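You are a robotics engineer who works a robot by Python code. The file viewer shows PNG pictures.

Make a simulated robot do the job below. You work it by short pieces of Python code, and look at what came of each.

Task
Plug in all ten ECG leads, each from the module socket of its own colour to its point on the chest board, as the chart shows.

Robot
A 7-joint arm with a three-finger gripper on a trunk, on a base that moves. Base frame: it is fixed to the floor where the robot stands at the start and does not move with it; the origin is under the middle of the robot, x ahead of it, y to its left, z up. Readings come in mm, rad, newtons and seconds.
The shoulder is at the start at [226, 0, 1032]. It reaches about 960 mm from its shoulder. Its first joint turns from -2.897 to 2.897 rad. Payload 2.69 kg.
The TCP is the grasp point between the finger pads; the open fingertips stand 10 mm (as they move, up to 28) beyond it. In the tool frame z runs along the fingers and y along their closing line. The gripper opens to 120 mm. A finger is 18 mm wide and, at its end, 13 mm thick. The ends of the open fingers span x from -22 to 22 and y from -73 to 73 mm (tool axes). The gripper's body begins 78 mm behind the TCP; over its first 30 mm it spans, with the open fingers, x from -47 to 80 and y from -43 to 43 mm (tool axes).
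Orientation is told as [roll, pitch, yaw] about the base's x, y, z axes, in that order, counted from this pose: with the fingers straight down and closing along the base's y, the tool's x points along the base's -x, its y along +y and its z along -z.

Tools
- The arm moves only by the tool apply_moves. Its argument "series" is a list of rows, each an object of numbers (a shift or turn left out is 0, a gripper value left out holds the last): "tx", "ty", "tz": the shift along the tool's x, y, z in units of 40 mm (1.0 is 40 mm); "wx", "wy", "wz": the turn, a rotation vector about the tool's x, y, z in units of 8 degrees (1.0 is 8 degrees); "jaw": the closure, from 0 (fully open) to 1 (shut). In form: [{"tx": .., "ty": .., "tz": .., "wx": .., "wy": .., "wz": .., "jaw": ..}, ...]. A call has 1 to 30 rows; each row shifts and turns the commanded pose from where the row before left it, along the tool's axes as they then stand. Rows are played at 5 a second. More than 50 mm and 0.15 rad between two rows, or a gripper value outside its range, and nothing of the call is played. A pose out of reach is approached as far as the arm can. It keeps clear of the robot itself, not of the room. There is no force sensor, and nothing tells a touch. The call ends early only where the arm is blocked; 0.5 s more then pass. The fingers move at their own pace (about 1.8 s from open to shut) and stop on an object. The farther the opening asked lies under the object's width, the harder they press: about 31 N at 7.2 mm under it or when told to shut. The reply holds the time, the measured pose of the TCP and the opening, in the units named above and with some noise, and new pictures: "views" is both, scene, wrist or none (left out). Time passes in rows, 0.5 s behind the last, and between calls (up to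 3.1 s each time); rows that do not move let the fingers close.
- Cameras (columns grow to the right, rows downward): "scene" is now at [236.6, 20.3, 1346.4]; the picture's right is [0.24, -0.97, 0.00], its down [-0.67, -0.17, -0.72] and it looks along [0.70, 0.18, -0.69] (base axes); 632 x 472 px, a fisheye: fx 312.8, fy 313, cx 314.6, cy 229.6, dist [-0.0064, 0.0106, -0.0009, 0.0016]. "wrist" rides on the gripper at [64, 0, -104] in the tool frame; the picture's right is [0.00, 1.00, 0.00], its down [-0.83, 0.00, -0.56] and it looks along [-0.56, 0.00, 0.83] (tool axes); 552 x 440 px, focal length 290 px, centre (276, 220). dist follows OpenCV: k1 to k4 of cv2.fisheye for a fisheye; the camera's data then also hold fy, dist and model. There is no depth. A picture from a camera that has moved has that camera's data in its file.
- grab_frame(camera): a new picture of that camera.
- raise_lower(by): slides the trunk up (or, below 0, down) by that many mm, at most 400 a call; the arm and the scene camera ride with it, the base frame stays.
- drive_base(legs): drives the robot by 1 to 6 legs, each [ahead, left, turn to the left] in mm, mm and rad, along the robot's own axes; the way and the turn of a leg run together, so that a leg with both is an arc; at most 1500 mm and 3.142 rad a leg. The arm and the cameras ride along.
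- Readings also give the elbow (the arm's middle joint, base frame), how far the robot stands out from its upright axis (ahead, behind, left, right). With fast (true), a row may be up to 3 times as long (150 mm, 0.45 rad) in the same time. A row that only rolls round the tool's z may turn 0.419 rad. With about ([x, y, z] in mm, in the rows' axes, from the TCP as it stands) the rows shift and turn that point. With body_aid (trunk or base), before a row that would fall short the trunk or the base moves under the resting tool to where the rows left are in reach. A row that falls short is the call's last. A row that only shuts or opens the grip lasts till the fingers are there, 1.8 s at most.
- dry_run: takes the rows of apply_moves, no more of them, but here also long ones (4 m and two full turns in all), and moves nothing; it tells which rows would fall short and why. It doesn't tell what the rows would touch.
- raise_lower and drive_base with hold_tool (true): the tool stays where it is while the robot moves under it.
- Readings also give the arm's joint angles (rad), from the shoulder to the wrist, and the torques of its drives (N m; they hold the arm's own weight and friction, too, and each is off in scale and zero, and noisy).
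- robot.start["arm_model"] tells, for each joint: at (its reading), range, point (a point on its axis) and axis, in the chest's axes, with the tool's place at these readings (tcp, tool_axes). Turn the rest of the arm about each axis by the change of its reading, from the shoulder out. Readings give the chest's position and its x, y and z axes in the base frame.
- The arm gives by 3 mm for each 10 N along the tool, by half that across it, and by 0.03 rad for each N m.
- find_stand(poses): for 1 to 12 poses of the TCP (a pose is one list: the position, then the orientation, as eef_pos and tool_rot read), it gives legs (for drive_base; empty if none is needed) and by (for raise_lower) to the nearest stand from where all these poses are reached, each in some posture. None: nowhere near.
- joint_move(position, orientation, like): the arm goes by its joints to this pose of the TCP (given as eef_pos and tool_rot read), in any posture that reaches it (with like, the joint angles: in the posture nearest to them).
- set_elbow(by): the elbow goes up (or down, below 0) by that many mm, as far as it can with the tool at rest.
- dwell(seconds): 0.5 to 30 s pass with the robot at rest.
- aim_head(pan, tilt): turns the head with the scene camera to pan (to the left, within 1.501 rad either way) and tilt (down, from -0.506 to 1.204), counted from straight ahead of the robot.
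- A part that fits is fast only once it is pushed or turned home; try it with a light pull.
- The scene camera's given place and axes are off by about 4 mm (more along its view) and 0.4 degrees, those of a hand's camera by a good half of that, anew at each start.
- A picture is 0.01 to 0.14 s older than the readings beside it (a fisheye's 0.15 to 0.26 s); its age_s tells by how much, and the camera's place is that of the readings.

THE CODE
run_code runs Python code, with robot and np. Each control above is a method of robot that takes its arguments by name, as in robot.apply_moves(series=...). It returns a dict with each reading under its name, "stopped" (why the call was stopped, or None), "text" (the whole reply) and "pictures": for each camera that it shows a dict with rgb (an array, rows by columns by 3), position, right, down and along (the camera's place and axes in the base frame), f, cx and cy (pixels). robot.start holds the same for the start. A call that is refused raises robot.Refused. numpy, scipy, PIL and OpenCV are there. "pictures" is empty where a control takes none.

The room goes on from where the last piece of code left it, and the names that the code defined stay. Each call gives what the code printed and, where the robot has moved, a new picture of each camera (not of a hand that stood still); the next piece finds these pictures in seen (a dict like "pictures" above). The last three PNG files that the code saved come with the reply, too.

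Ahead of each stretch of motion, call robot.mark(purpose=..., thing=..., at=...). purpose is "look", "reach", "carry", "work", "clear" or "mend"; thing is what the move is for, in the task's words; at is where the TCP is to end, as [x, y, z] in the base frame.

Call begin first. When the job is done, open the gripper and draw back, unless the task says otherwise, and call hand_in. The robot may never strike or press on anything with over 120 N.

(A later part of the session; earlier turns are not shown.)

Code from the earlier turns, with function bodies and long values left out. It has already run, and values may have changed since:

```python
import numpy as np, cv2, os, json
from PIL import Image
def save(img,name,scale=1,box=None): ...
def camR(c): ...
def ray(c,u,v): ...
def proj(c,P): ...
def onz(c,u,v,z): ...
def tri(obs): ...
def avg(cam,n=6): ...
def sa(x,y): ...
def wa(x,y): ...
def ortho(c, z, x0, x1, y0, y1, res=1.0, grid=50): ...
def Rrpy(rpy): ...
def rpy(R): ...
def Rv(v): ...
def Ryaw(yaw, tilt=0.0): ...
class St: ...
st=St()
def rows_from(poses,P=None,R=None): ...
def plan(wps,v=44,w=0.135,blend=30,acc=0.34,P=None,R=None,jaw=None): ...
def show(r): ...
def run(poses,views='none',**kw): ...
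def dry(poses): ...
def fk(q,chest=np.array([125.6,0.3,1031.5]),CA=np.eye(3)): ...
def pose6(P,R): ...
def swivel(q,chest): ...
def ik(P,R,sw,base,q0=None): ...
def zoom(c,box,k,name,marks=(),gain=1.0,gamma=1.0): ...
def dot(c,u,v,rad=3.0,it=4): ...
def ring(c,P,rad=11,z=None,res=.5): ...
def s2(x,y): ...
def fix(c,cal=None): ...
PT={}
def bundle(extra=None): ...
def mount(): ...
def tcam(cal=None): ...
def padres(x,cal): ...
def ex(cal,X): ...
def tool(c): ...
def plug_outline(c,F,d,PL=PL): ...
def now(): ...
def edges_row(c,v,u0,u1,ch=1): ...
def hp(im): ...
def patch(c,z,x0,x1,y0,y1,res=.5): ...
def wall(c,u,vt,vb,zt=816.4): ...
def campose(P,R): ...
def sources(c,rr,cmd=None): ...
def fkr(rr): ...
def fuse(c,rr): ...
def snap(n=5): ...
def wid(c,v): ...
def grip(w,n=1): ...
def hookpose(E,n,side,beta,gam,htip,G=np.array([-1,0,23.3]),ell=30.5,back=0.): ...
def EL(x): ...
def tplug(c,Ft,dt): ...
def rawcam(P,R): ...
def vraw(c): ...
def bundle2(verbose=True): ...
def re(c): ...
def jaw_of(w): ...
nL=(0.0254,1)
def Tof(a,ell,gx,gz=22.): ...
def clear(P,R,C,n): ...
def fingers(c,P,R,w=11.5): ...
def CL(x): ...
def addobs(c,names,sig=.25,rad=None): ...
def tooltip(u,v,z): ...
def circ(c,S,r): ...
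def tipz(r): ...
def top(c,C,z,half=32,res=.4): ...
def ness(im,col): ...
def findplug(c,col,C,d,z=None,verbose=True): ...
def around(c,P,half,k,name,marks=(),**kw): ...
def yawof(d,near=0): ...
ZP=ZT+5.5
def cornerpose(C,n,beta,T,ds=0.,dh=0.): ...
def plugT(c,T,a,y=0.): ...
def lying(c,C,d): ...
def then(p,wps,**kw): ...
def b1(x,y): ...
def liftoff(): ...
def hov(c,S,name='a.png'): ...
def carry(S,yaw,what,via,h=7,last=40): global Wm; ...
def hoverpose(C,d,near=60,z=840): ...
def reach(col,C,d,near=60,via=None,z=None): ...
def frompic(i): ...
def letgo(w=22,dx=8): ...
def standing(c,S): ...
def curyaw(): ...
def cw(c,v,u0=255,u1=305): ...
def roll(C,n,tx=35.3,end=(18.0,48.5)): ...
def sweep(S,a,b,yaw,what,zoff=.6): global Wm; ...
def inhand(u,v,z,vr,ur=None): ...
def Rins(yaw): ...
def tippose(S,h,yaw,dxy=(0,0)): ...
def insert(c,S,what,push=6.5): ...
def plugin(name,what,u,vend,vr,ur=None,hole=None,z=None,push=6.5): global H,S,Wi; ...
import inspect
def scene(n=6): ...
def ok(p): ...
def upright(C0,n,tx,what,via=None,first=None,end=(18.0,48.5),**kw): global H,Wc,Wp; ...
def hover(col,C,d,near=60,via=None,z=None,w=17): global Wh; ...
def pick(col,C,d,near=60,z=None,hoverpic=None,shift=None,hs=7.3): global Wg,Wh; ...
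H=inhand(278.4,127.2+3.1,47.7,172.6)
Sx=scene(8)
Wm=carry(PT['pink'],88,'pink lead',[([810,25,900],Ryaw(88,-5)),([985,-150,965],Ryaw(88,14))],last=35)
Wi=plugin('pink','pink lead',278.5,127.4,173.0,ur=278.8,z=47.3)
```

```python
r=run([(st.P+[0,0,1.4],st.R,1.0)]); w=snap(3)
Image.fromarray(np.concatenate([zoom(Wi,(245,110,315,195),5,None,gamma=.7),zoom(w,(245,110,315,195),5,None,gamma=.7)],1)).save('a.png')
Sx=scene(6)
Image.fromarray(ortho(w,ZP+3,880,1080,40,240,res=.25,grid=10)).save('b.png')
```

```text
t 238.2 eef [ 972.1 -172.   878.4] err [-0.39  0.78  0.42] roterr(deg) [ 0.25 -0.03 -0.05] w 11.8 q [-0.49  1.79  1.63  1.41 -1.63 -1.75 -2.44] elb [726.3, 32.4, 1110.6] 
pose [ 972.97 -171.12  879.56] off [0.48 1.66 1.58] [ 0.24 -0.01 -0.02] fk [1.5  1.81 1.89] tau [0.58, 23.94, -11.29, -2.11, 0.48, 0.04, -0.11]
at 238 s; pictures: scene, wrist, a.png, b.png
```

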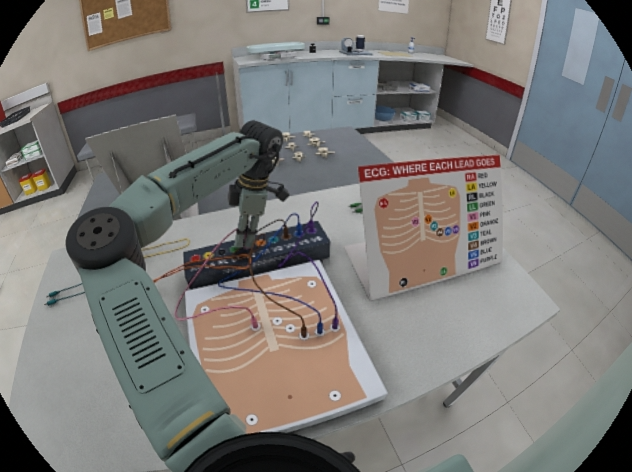

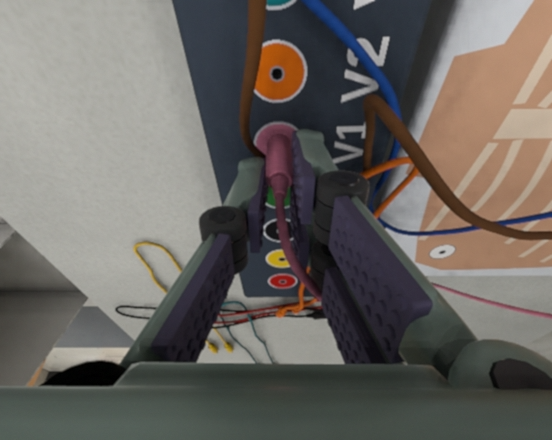

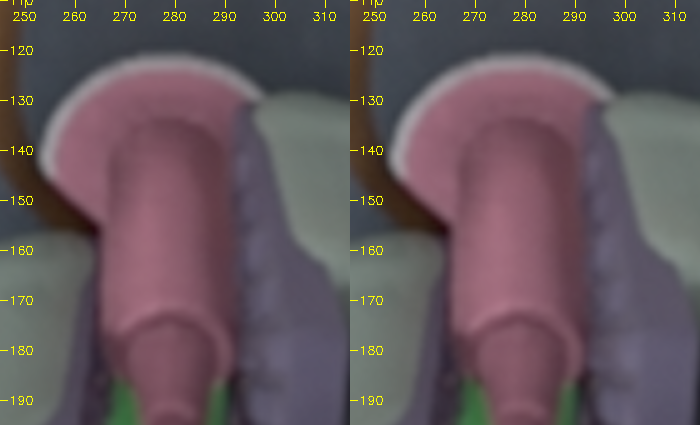

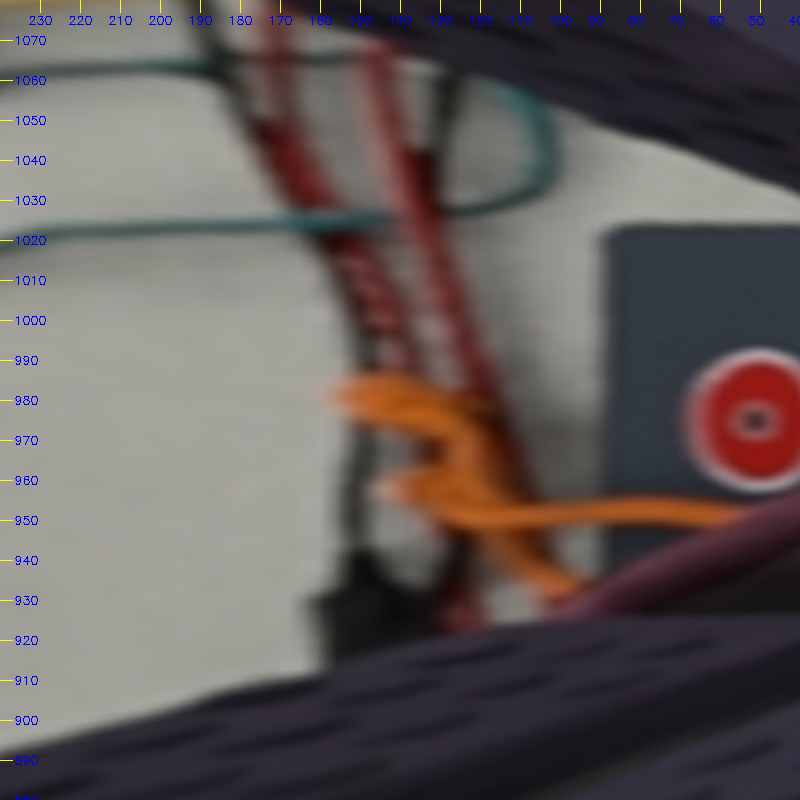

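```python
src=inspect.getsource(insert).replace('zc-oz+1.2','zc-oz+2.3'); exec(src)
robot.mark(purpose='clear',thing='pink lead',at=[float(v) for v in st.P+st.R@np.array([8,0,-65.])])
run([(st.P+[0,0,-1.0],st.R,1.0)]) if False else None
st_dz=-2.4
def letgo(w=22,dx=8,dz=-2.3):
    Pn=st.P+[0,0,dz]; p0=[(Pn,st.R,1.0),(Pn,st.R,jaw_of(w))]
    robot.mark(purpose='clear',thing=LASTTHING,at=[float(v) for v in Pn+st.R@np.array([dx,0,-65.])])
    r=run(p0)
    if r['grip_width']<w-4: run([p0[1]]*2)
    return Pn+st.R@np.array([dx,0,-65.])
LASTTHING='pink lead'
up=letgo()
C=np.array([981,137,ZP+4]); d=np.array([0,1.,0])
Wh=hover('orange',C+[0,12,0],d,near=-90,via=[(up,st.R),([978,-150,985],Ryaw(70,10)),([980,110,950],Ryaw(-70,0))],z=ZP+4,w=15)
Image.fromarray(ortho(Wh,ZP+4,920,1030,70,190,res=.125,grid=10)).save('a.png')
```

```text
t 238.9 eef [ 973.  -173.3  878.5] err [ 0.51 -0.52  2.82] roterr(deg) [ 0.14 -0.03 -0.05] w 20.3 q [-0.49  1.8   1.65  1.42 -1.64 -1.73 -2.44] elb [724.3, 31.3, 1113.4] 
t 244.8 eef [981.7 141.7 846.8] err [0.7 0.5 2.9] roterr(deg) [-0.06  0.29 -0.24] w 15.7 q [-1.    1.6   1.47  1.19 -1.56 -1.68  1.37] elb [623.1, 180.2, 1045.0] 
pose [981.13 142.06 846.75] off [0.13 0.86 2.85] [ 0.03  0.16 -0.18] fk [-0.25  1.7   2.76] tau [-0.52, 24.72, -10.1, 0.53, 0.1, 0.12, -0.16]
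at 245 s; pictures: scene, wrist, a.png
```

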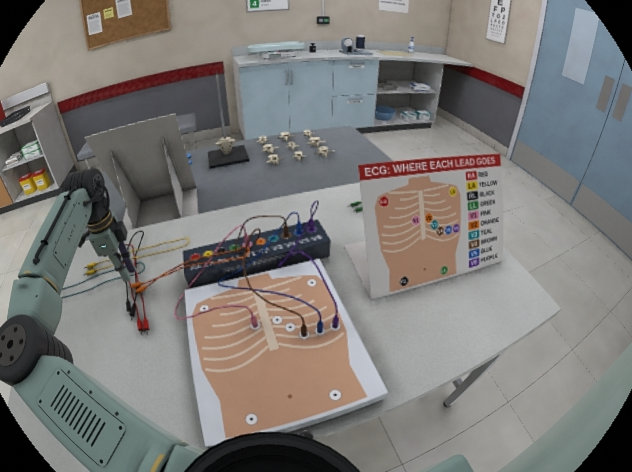

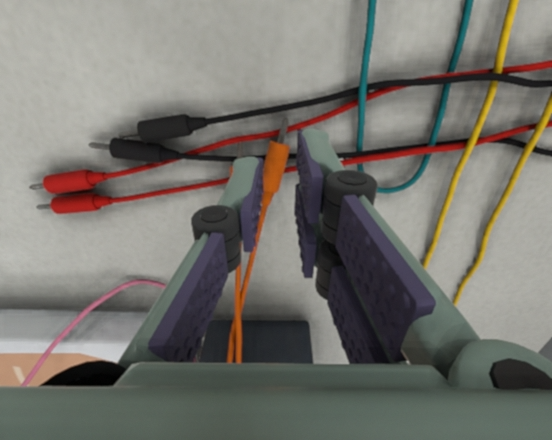

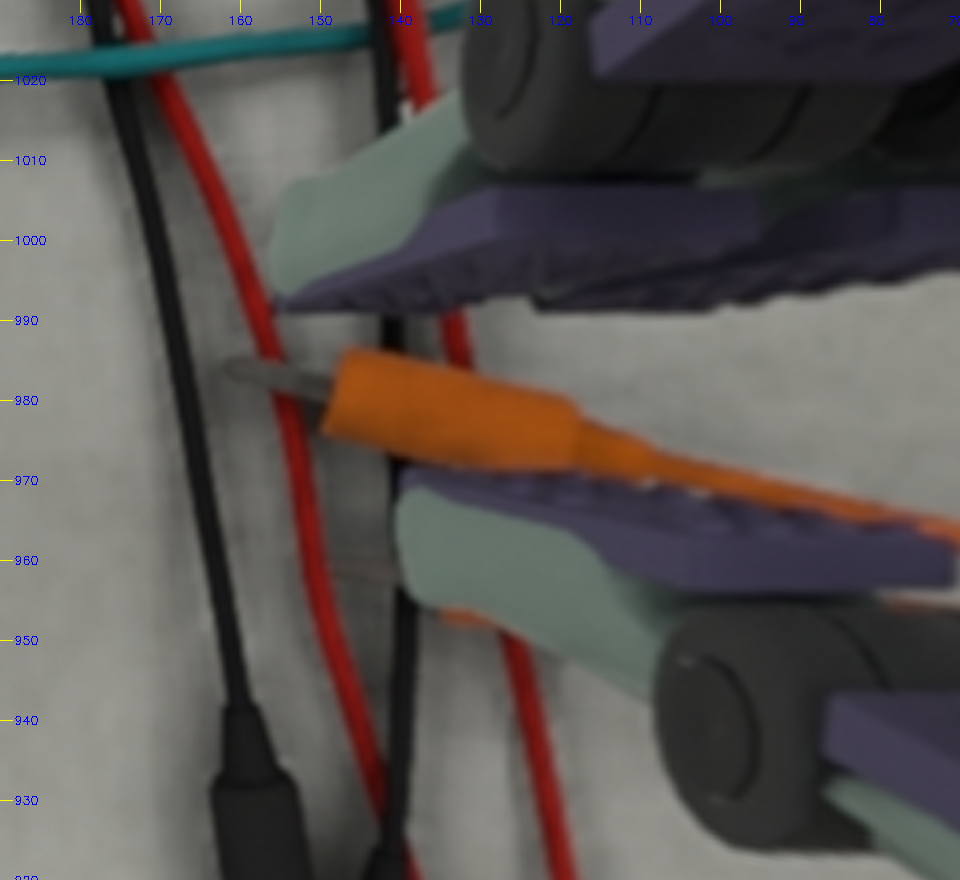

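```python
zA=790.0
C,d=findplug(Wh,'orange',np.array([978.5,133,0.]),np.array([.2,.98,0]),zA)
def slide(C,d,steps,near,Wref,z,w=16,v=5):
    """steps: (s along the pin, t along tool y, dz) of the TCP from the plug's centre"""
    Rg=Ryaw(yawof(d,near)); off=Wref['P']-Wref['cmd'][0]; off[:2]*=.6
    P=[np.r_[(C+s*d+t*Rg[:,1])[:2],z+21.4+dz]-off for s,t,dz in steps]
    p=plan([(P[0]+[0,0,12],Rg,jaw_of(w)),(P[0],Rg)],v=18,blend=0)
    if len(P)>1: p=then(p,[(q,None) for q in P[1:]],v=v,blend=0,acc=.6)
    r=run(p); return snap(3)
W=slide(C,d,[(9,1.5,0),(9,7.5,0),(6,5.8,0),(-9.3,5.8,0)],-90,Wh,zA)
Cg=W['P']+W['R']@[9.3,0,21.4]
zoom(W,(215,75,345,235),6,'a.png',marks=lying(W,Cg,d),gamma=.7)
```

```text
orange centre [978.27 133.59] dir 77.3 rms 0.15
t 247.3 eef [981.6 123.1 812.1] err [-0.2   0.37  3.55] roterr(deg) [-0.01 -0.29  0.1 ] w 15.7 q [-0.99  1.54  1.49  1.25 -1.52 -1.63  1.54] elb [624.8, 178.4, 1024.4] 
pose [982.8  122.48 811.26] off [ 1.   -0.25  2.71] [ 0.02 -0.24  0.16] fk [ 1.78 -0.36  2.44] tau [0.49, 22.11, -9.78, 1.37, -0.38, -0.03, -0.15]
at 248 s; pictures: scene, wrist, a.png
```

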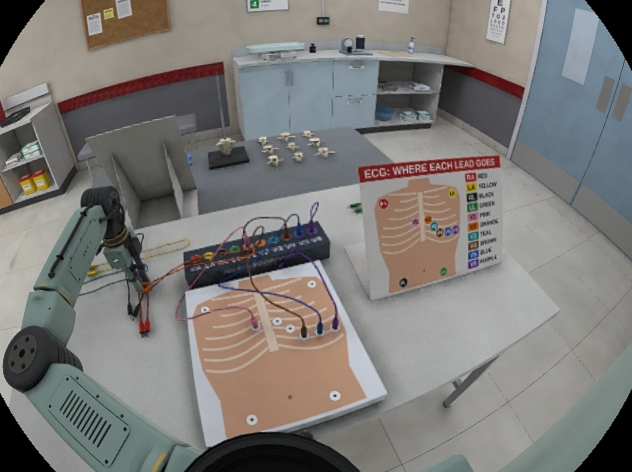

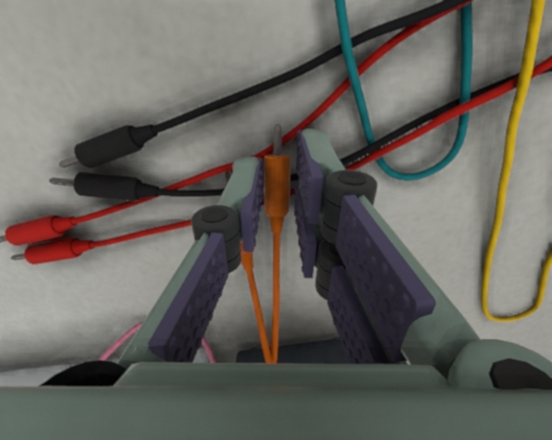

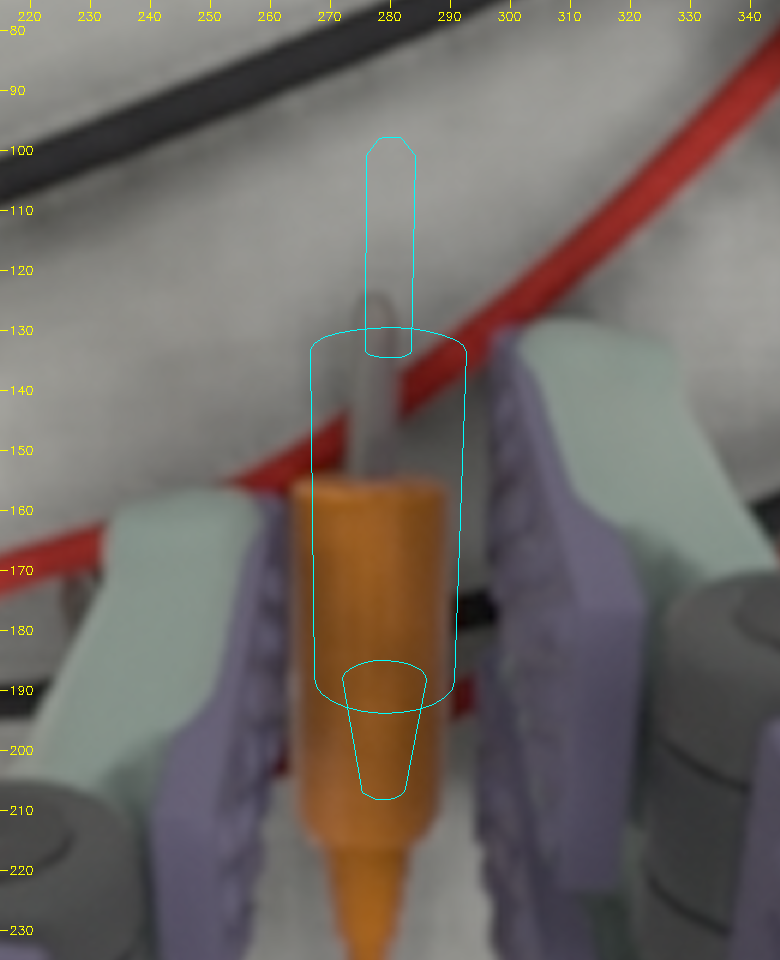

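```python
Pn=st.P+st.R@np.array([-1,-.8,-2.2]); Pn2=st.P+st.R@np.array([-10.5,-.8,-2.2])
r=run(plan([(Pn,None),(Pn2,None)],v=5,blend=0,acc=.6)+[(Pn2,st.R,st.jaw),(Pn2,st.R,jaw_of(8.3))]); Wg=snap(4)
Cg=Wg['P']+Wg['R']@[9.3,0,21.4]
Image.fromarray(np.concatenate([zoom(Wg,(245,75,315,225),6,None,marks=lying(Wg,Cg,Wg['R'][:,0]),gamma=.7),zoom(Wg,(245,75,315,225),6,None,gamma=.7)],1)).save('a.png')
```

```text
t 249.4 eef [979.2 112.9 812.5] err [0.49 0.24 1.75] roterr(deg) [-0.12 -0.27  0.21] w 12.0 q [-1.    1.54  1.49  1.28 -1.52 -1.64  1.51] elb [621.9, 180.2, 1025.4] 
pose [980.1  112.22 812.36] off [ 1.39 -0.44  1.62] [-0.06 -0.18  0.2 ] fk [ 1.9  -0.38  1.54] tau [0.04, 23.96, -10.52, 0.17, 0.01, 0.07, -0.06]
at 250 s; pictures: scene, wrist, a.png
```

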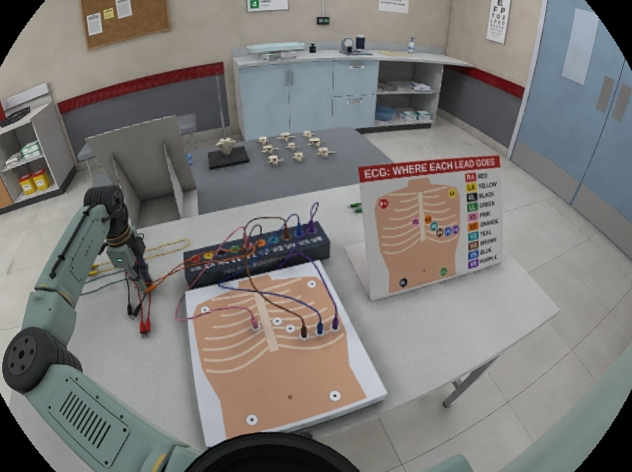

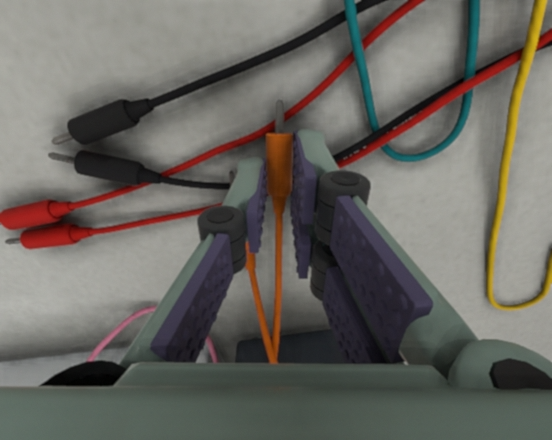

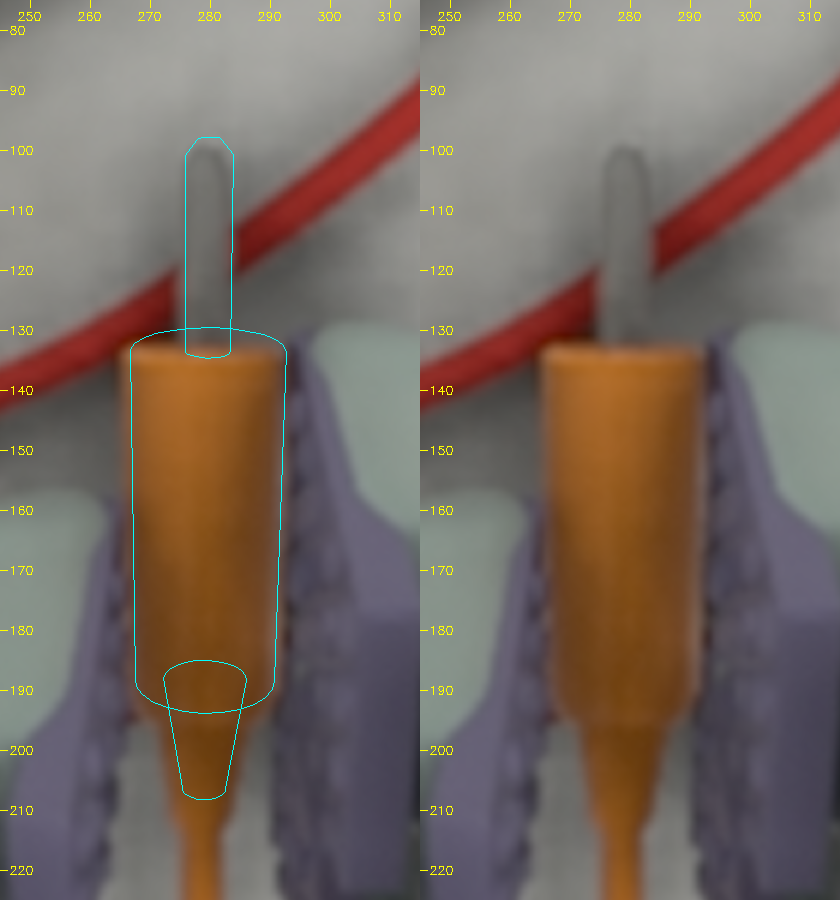

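```python
Sx=scene(6)
Image.fromarray(ortho(Sx,822,640,1030,-380,130,res=0.5)).save('a.png')
print(tooltip(279,102.5,26))
```

```text
[33.72 -0.33 26.  ]
at 250 s; pictures: a.png
```

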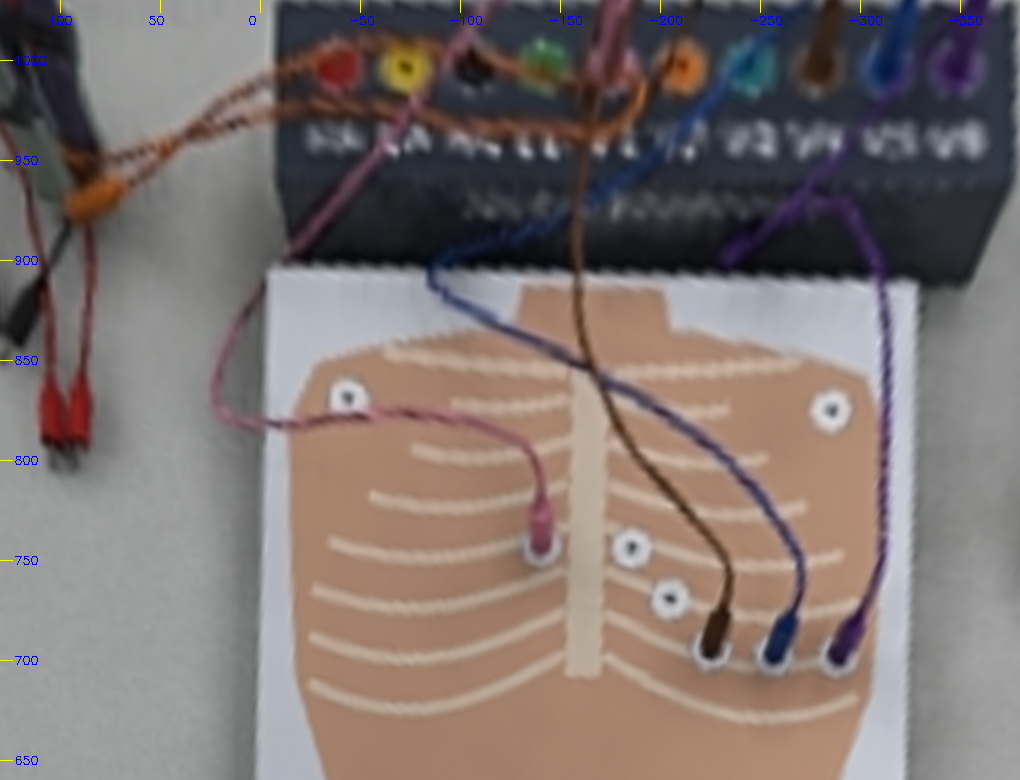

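```python
def roll(C,n,tx=35.3,end=(18.0,48.5)):
    tz=22.4
    if np.ndim(tx): tx,tz=tx
    k=end[1]-47.5; base=[(35.3,22.4,25),(34.3,27.7,17),(32.6,32.6,9),(30.1,37.1,1),(26.9,41.2,-7),(22.8,44.7,-15)]
    e=tx-np.interp(tz,[b[1] for b in base],[b[0] for b in base]); b0=np.interp(tz,[b[1] for b in base],[b[2] for b in base])
    TS=[((34.3+.8*e,27.7),17),((32.6+.6*e,32.6),9),((30.1+.4*e,37.1+.3*k),1),((26.9+.2*e,41.2+.6*k),-7),((22.8,44.7+.8*k),-15),(end,-23)]
    TS=[((tx,tz),b0)]+[t for t in TS if t[0][1]>tz+1.2]
    off=np.array([0,0,0.6])
    pre=cornerpose(C,n,b0,TS[0][0],4,4); pre=(pre[0]-off,pre[1])
    CP=[cornerpose(C,n,b,T,-1.3,-0.7) for T,b in TS]
    return pre,[(P_-off,R_) for P_,R_ in CP]
Tm=upright(CL(768),nL,(33.8,25.5),'orange lead',first=[(st.P+[0,3,32],None),([900,110,885],Ryaw(-30,0)),([800,70,875],Ryaw(60,12))])
```

```text
t 255.6 eef [768.4  28.5 823. ] err [-0.32  0.59  0.95] roterr(deg) [ 0.25 -0.11 -0.06] w 12.0 q [-1.26  1.79  1.64  2.26 -1.49 -1.67 -2.54] elb [539.4, 222.5, 1110.0] 
pose [767.86  29.24 823.04] off [-0.86  1.33  0.98] [ 0.21 -0.11 -0.08] fk [-0.74  1.41  0.62] tau [-0.66, 15.09, -9.56, -0.98, 0.28, -0.41, -0.06]
corr [-0.69  1.06  0.31]
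t 258.4 eef [770.2  35.6 820.9] err [0.6  1.37 1.9 ] roterr(deg) [ 0.01 -0.53 -0.14] w 12.0 q [-1.57  1.46  1.48  2.03 -1.87 -1.52 -2.02] elb [435.9, 255.0, 992.7] 
pose [770.49  36.14 821.64] off [0.89 1.91 2.63] [-0.03 -0.42 -0.17] fk [2.17 1.92 3.4 ] tau [0.21, 16.04, -10.64, 1.05, -0.77, 0.45, -0.13]
corner in tool [17.22  1.74 49.28]
at 258 s; pictures: scene, wrist, a.png
```

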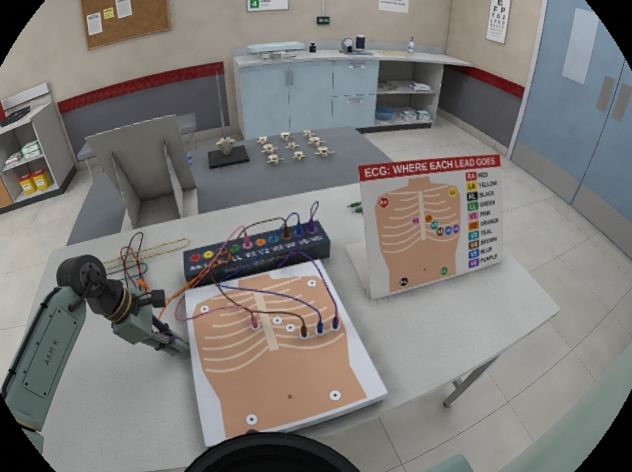

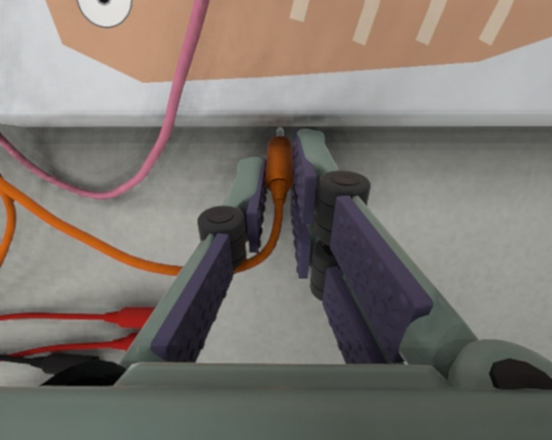

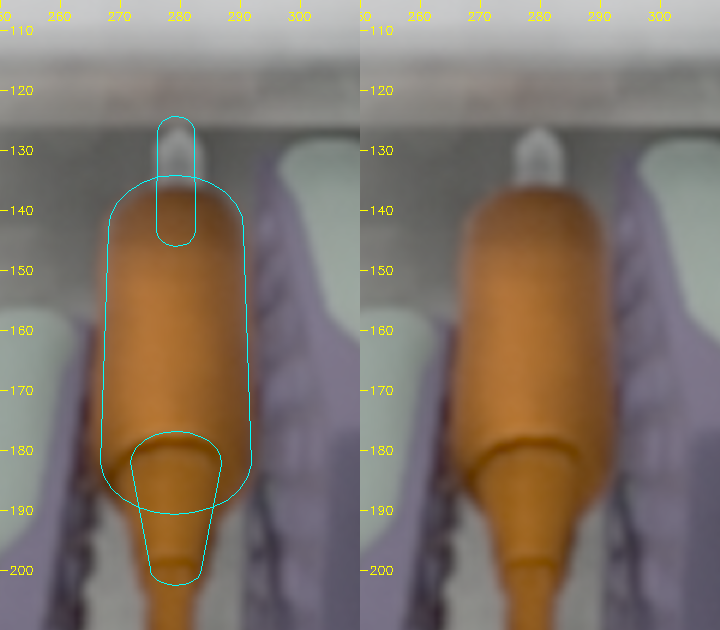

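```python
H=inhand(279.8,126.4+3.1,47.8,178.3); print(H)
Sx=scene(6); zoom(Sx,(110,205,350,350),4.5,'a.png',gamma=.8)
```

```text
{'T': array([16.08,  0.26, 47.8 ]), 'a': np.float64(19.6), 'fy': 0.0}
at 258 s; pictures: a.png
```

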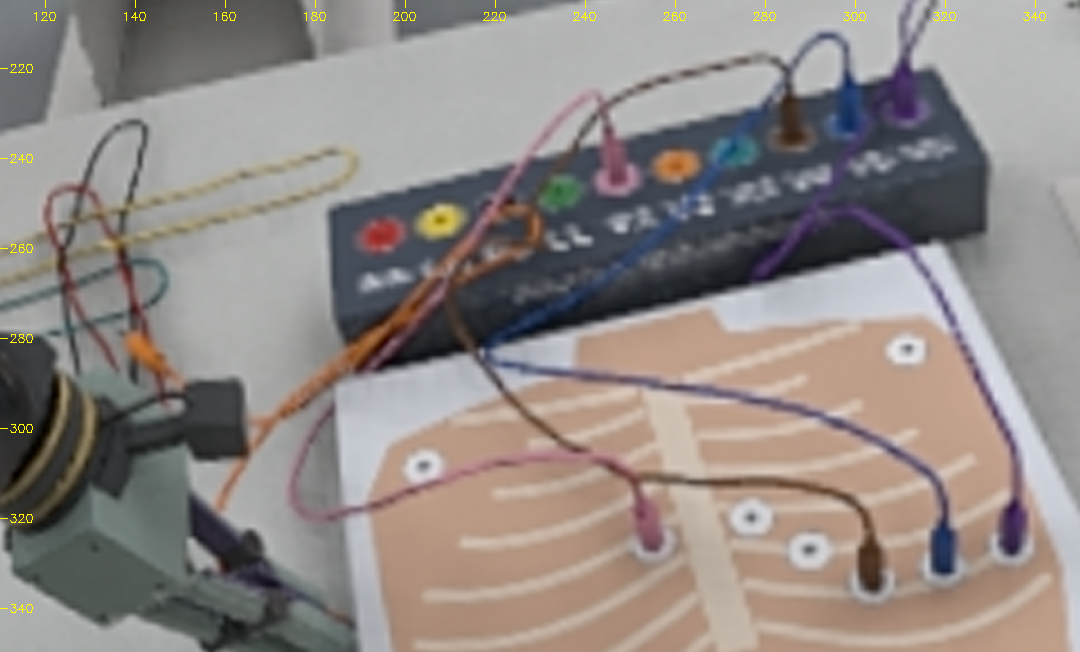

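```python
Wm=carry(PT['V2'],66,'orange lead',[([785,15,900],Ryaw(85,-5)),([790,-90,955],Ryaw(72,12)),([770,-185,950],Ryaw(66,19))],last=35)
```

```text
t 261.3 eef [ 759.5 -188.5  876.2] err [ 0.25 -0.49  0.65] roterr(deg) [-0.03 -0.05  0.04] w 12.0 q [-0.72  1.91  1.53  2.26 -1.71 -1.69 -2.68] elb [675.4, 92.6, 1156.0] 
pose [ 758.82 -188.71  876.1 ] off [-0.43 -0.7   0.55] [-0.12 -0.   -0.02] fk [-0.36 -1.03  0.66] tau [-0.55, 14.01, -9.12, -2.34, 0.36, -0.42, -0.11]
socket px [279.67 120.34]
at 262 s; pictures: scene, wrist, a.png
```

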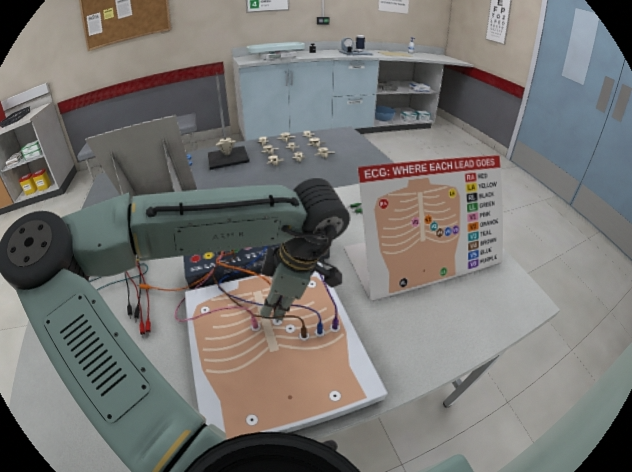

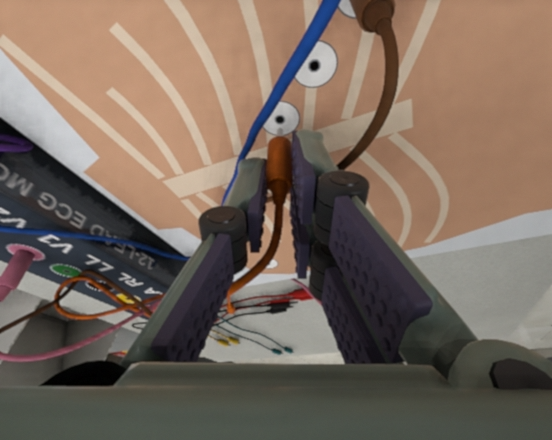

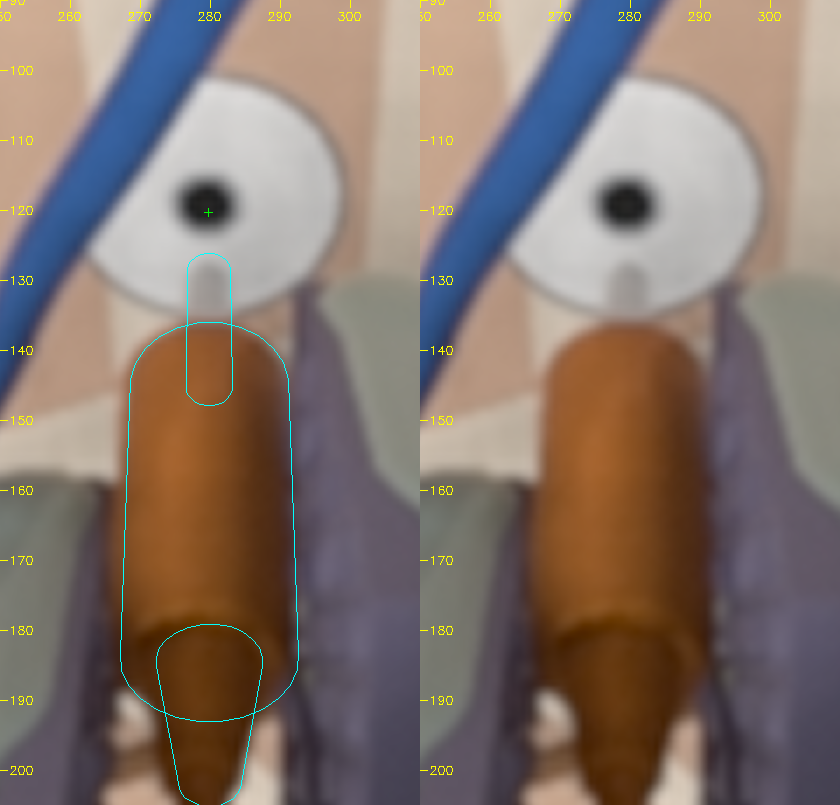

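```python
Wi=plugin('V2','orange lead',279.7,127.0,178.6,ur=278.2,z=47.4)
```

```text
{'T': array([15.9 ,  0.21, 47.4 ]), 'a': np.float64(19.200000000000003), 'fy': np.float64(0.017516271819323786)}
hole [279.49 119.24]
S [ 759.19 -187.74  816.52] [-0.18 -0.65  0.  ]
tip err [-0.18 -0.14  9.59]
t 262.7 eef [ 758.4 -188.2  863.4] err [-0.37 -1.01  2.94] roterr(deg) [ 0.37 -0.43  0.03] w 12.0 q [-0.72  1.89  1.56  2.29 -1.66 -1.67 -2.71] elb [680.7, 93.7, 1148.2] 
  first push: tip [ 0.32  0.97 -3.15]
t 263.7 eef [ 759.6 -186.8  851.7] err [0.83 0.39 4.64] roterr(deg) [ 0.28 -0.5  -0.01] w 12.0 q [-0.72  1.89  1.59  2.29 -1.64 -1.65 -2.71] elb [678.5, 94.8, 1147.5] 
  pressed: tip [  1.21   2.17 -13.72] force ~ 17.1
t 264.6 eef [ 760.  -186.8  851.7] err [ 1.23  0.39 -2.83] roterr(deg) [ 0.05  0.13 -0.12] w 12.0 q [-0.72  1.89  1.58  2.29 -1.65 -1.65 -2.7 ] elb [680.7, 96.4, 1145.8] 
  pulled: tip [ -0.22   0.14 -12.14]
pose [ 758.76 -187.36  853.7 ] off [-0.01 -0.16 -0.83] [ 0.11  0.1  -0.12] fk [-0.53 -1.13 -0.05] tau [-1.59, 16.18, -10.91, -3.51, 1.22, -1.1, -0.09]
at 265 s; pictures: scene, wrist, a.png
```

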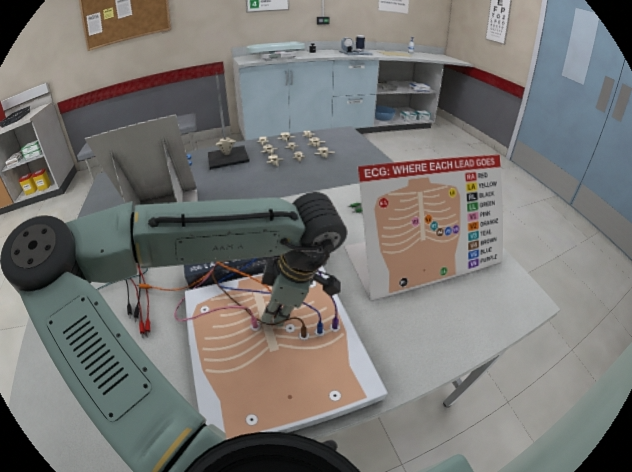

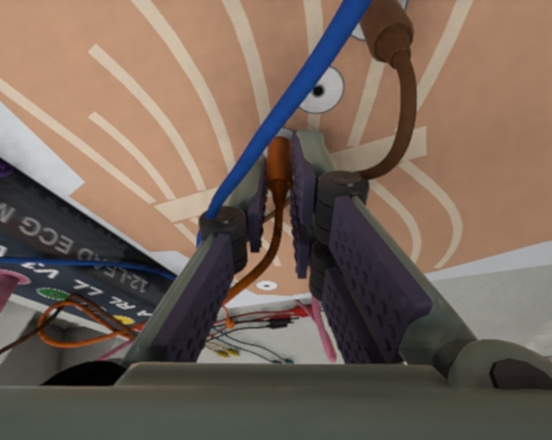

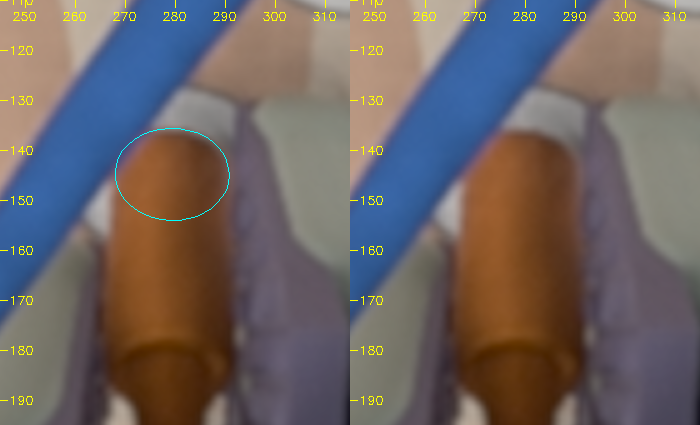

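```python
Sx=scene(6); Image.fromarray(ortho(Sx,ZP+3,820,1080,-60,220,res=0.3,grid=10)).save('a.png')
```

```text
at 269 s; pictures: a.png
```

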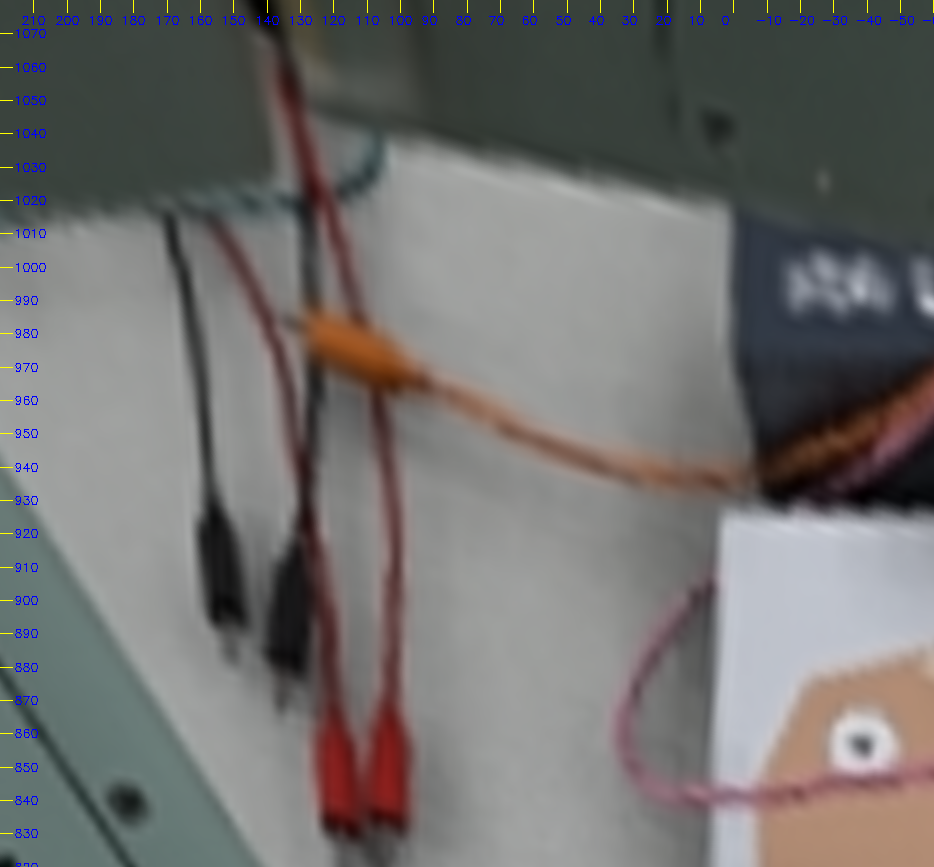

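```python
C,d=findplug(Sx,'orange',np.array([975,114,0.]),np.array([.5,.87,0]),790.)
LASTTHING='orange lead'
up=letgo()
Wh=hover('orange',C,d,near=-110,via=[(up,st.R),([775,-175,965],Ryaw(55,14)),([930,60,945],Ryaw(-90,0))],z=790.)
```

```text
orange centre [975.03 113.71] dir 63.2 rms 0.23
t 269.4 eef [ 759.8 -187.9  852.9] err [ 1.03 -0.71  0.67] roterr(deg) [ 0.04 -0.34 -0.16] w 20.7 q [-0.72  1.89  1.59  2.29 -1.64 -1.65 -2.71] elb [678.6, 97.4, 1144.1] 
t 275.5 eef [972.8 106.  843.9] err [ 1.29 -0.75  0.9 ] roterr(deg) [ 0.2  -0.1  -0.27] w 16.6 q [-1.01  1.6   1.49  1.31 -1.58 -1.66  1.73] elb [617.3, 182.4, 1045.2] 
pose [972.2  106.03 844.92] off [ 0.69 -0.72  1.92] [ 0.13 -0.18 -0.2 ] fk [ 0.54 -0.36  2.61] tau [-0.88, 23.16, -10.8, 0.16, 0.17, 0.18, -0.14]
at 275 s; pictures: scene, wrist, a.png
```

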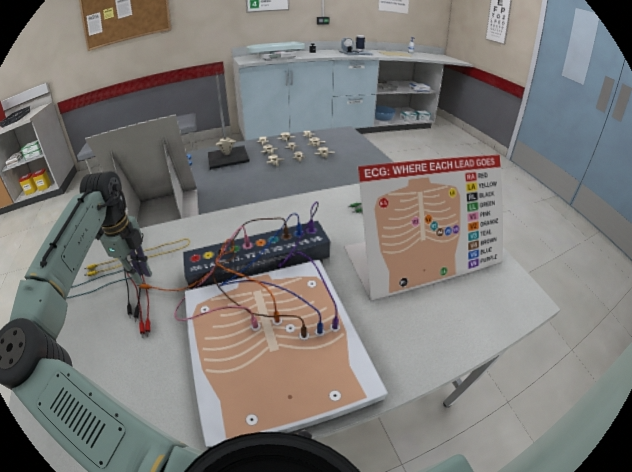

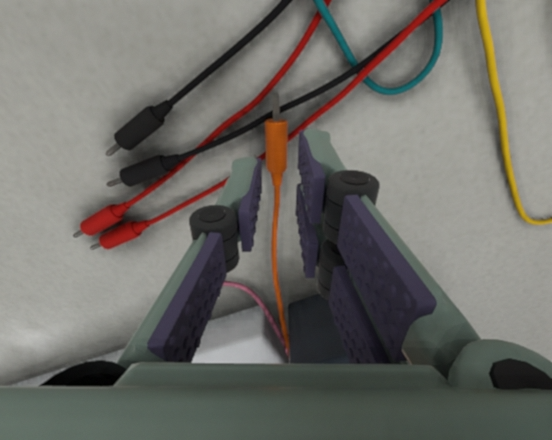

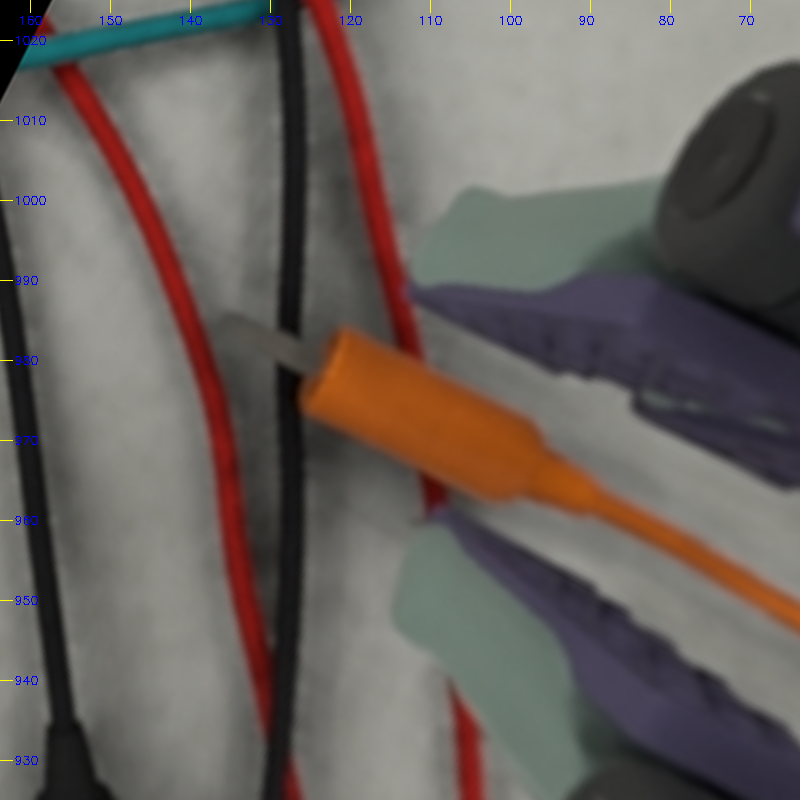

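```python
ct=pick('orange',np.array([973.4,112.3,791.7]),d,near=-115,z=791.7,hoverpic=Wh)
```

```text
orange centre [973.12 111.38] dir 64.0 rms 0.11
t 277.1 eef [969.7 104.1 811.5] err [ 0.72 -0.07  0.32] roterr(deg) [ 0.1  -0.18 -0.05] w 12.0 q [-1.02  1.55  1.51  1.34 -1.54 -1.62  1.7 ] elb [616.9, 189.1, 1028.3] 
pose [969.58 103.16 812.85] off [ 0.61 -1.01  1.67] [ 0.04 -0.18  0.05] fk [ 0.6  -0.9   2.02] tau [-0.5, 23.22, -10.58, 0.36, 0.09, 0.16, -0.13]
plug in tool [ 9.69 -0.47 21.17]
at 277 s; pictures: scene, wrist, b.png
```

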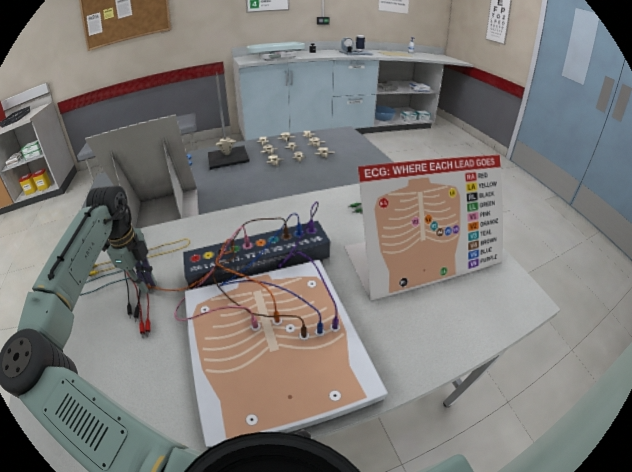

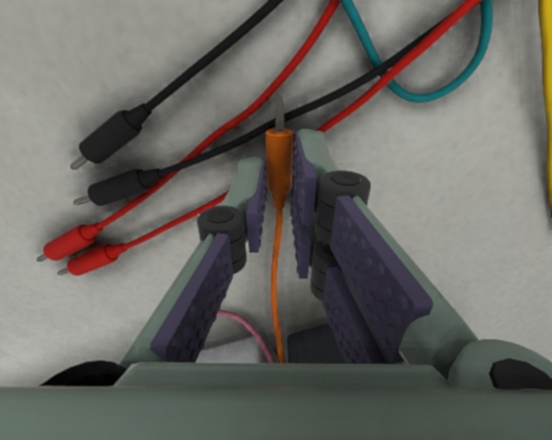

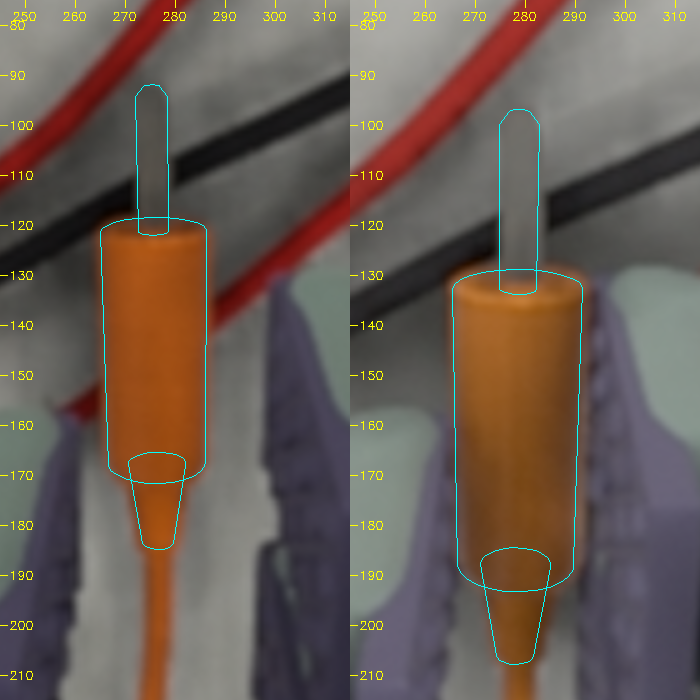

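```python
Tm=upright(CL(768),nL,(35.3,22.6),'orange lead',first=[(st.P+[0,0,32],None),([890,110,880],Ryaw(-35,0)),([800,75,872],Ryaw(60,12))])
```

```text
t 283.6 eef [769.9  28.4 823.6] err [1.18 0.7  1.92] roterr(deg) [ 0.1  -0.26 -0.09] w 12.0 q [-1.21  1.82  1.68  2.26 -1.46 -1.7  -2.58] elb [551.8, 210.6, 1116.8] 
pose [769.71  28.73 824.06] off [0.99 1.03 2.38] [ 0.15 -0.25 -0.02] fk [0.93 0.71 2.7 ] tau [-0.94, 14.86, -9.49, -1.39, 0.28, -0.52, -0.06]
corr [0.79 0.82 1.43]
t 286.1 eef [770.   35.9 817.2] err [ 1.88  1.43 -0.69] roterr(deg) [ 0.08 -0.11  0.02] w 12.0 q [-1.57  1.46  1.5   2.04 -1.87 -1.51 -2.02] elb [436.8, 256.9, 997.7] 
pose [769.27  36.16 818.49] off [1.15 1.69 0.61] [ 0.1  -0.12  0.01] fk [1.11 2.2  1.4 ] tau [0.64, 16.08, -11.16, 1.39, -1.14, 0.47, -0.12]
corner in tool [18.52  0.42 46.35]
at 286 s; pictures: scene, wrist, a.png
```

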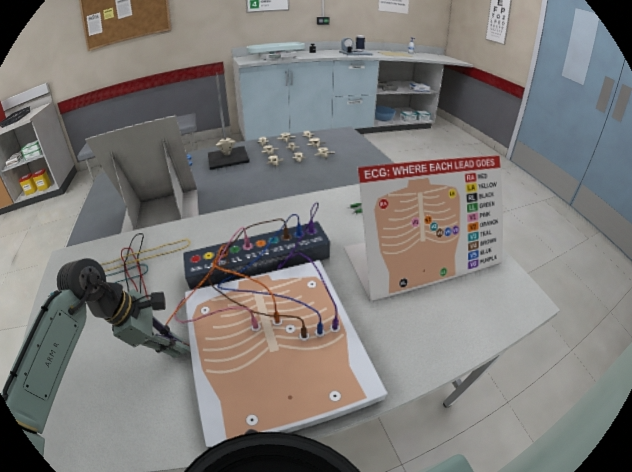

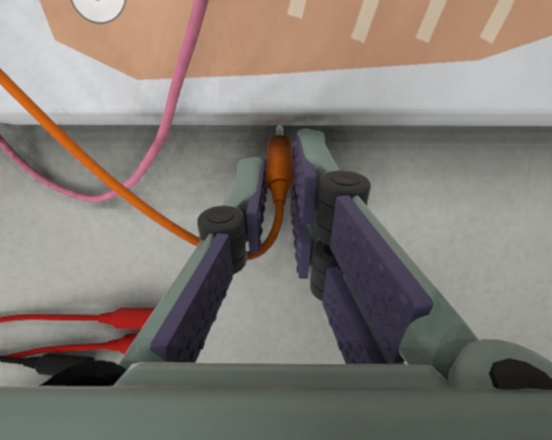

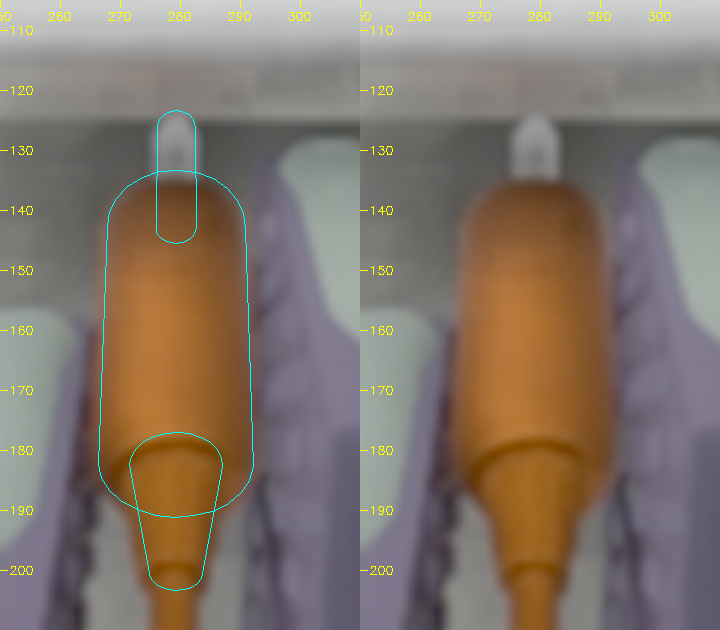

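```python
H=inhand(279.3,124.3+3.1,46.6,178.6); print(H)
Sx=scene(6); zoom(Sx,(160,205,350,340),5,'c.png',gamma=.8)
Ph,Rh=tippose(PT['orange'],7,100)
def carry2(S,yaw,what,via,h=7,pre=((0,0,35),)):
    global Wm
    Ph,Rh=tippose(S,h,yaw); p=then(liftoff(),via+[(Ph+np.array(q,float),Rh) for q in pre]+[(Ph,Rh)],blend=20)
    if not ok(p): return None
    robot.mark(purpose='carry',thing=what,at=[float(v) for v in Ph])
    r=run(p); Wm=snap(4); hov(Wm,S); return Wm
Wm=carry2(PT['orange'],100,'orange lead',[([800,20,905],Ryaw(90,-5)),([900,-120,985],Ryaw(96,14))],pre=((-22,-5,70),(-16,0,18)))
```

```text
{'T': array([17.49, -0.01, 46.6 ]), 'a': np.float64(21.3), 'fy': 0.0}
t 294.1 eef [ 973.6 -207.9  901.5] err [0.46 1.01 0.92] roterr(deg) [-0.12 -0.24 -0.16] w 12.0 q [-0.31  1.88  1.77  1.24 -1.74 -1.81 -2.62] elb [737.9, -33.9, 1137.2] 
pose [ 973.54 -207.82  900.9 ] off [0.4  1.09 0.32] [-0.12 -0.19 -0.16] fk [0.58 0.72 0.05] tau [-0.98, 24.55, -9.11, -2.77, 0.4, -0.42, -0.13]
socket px [280.77 115.06]
at 294 s; pictures: scene, wrist, c.png, a.png
```

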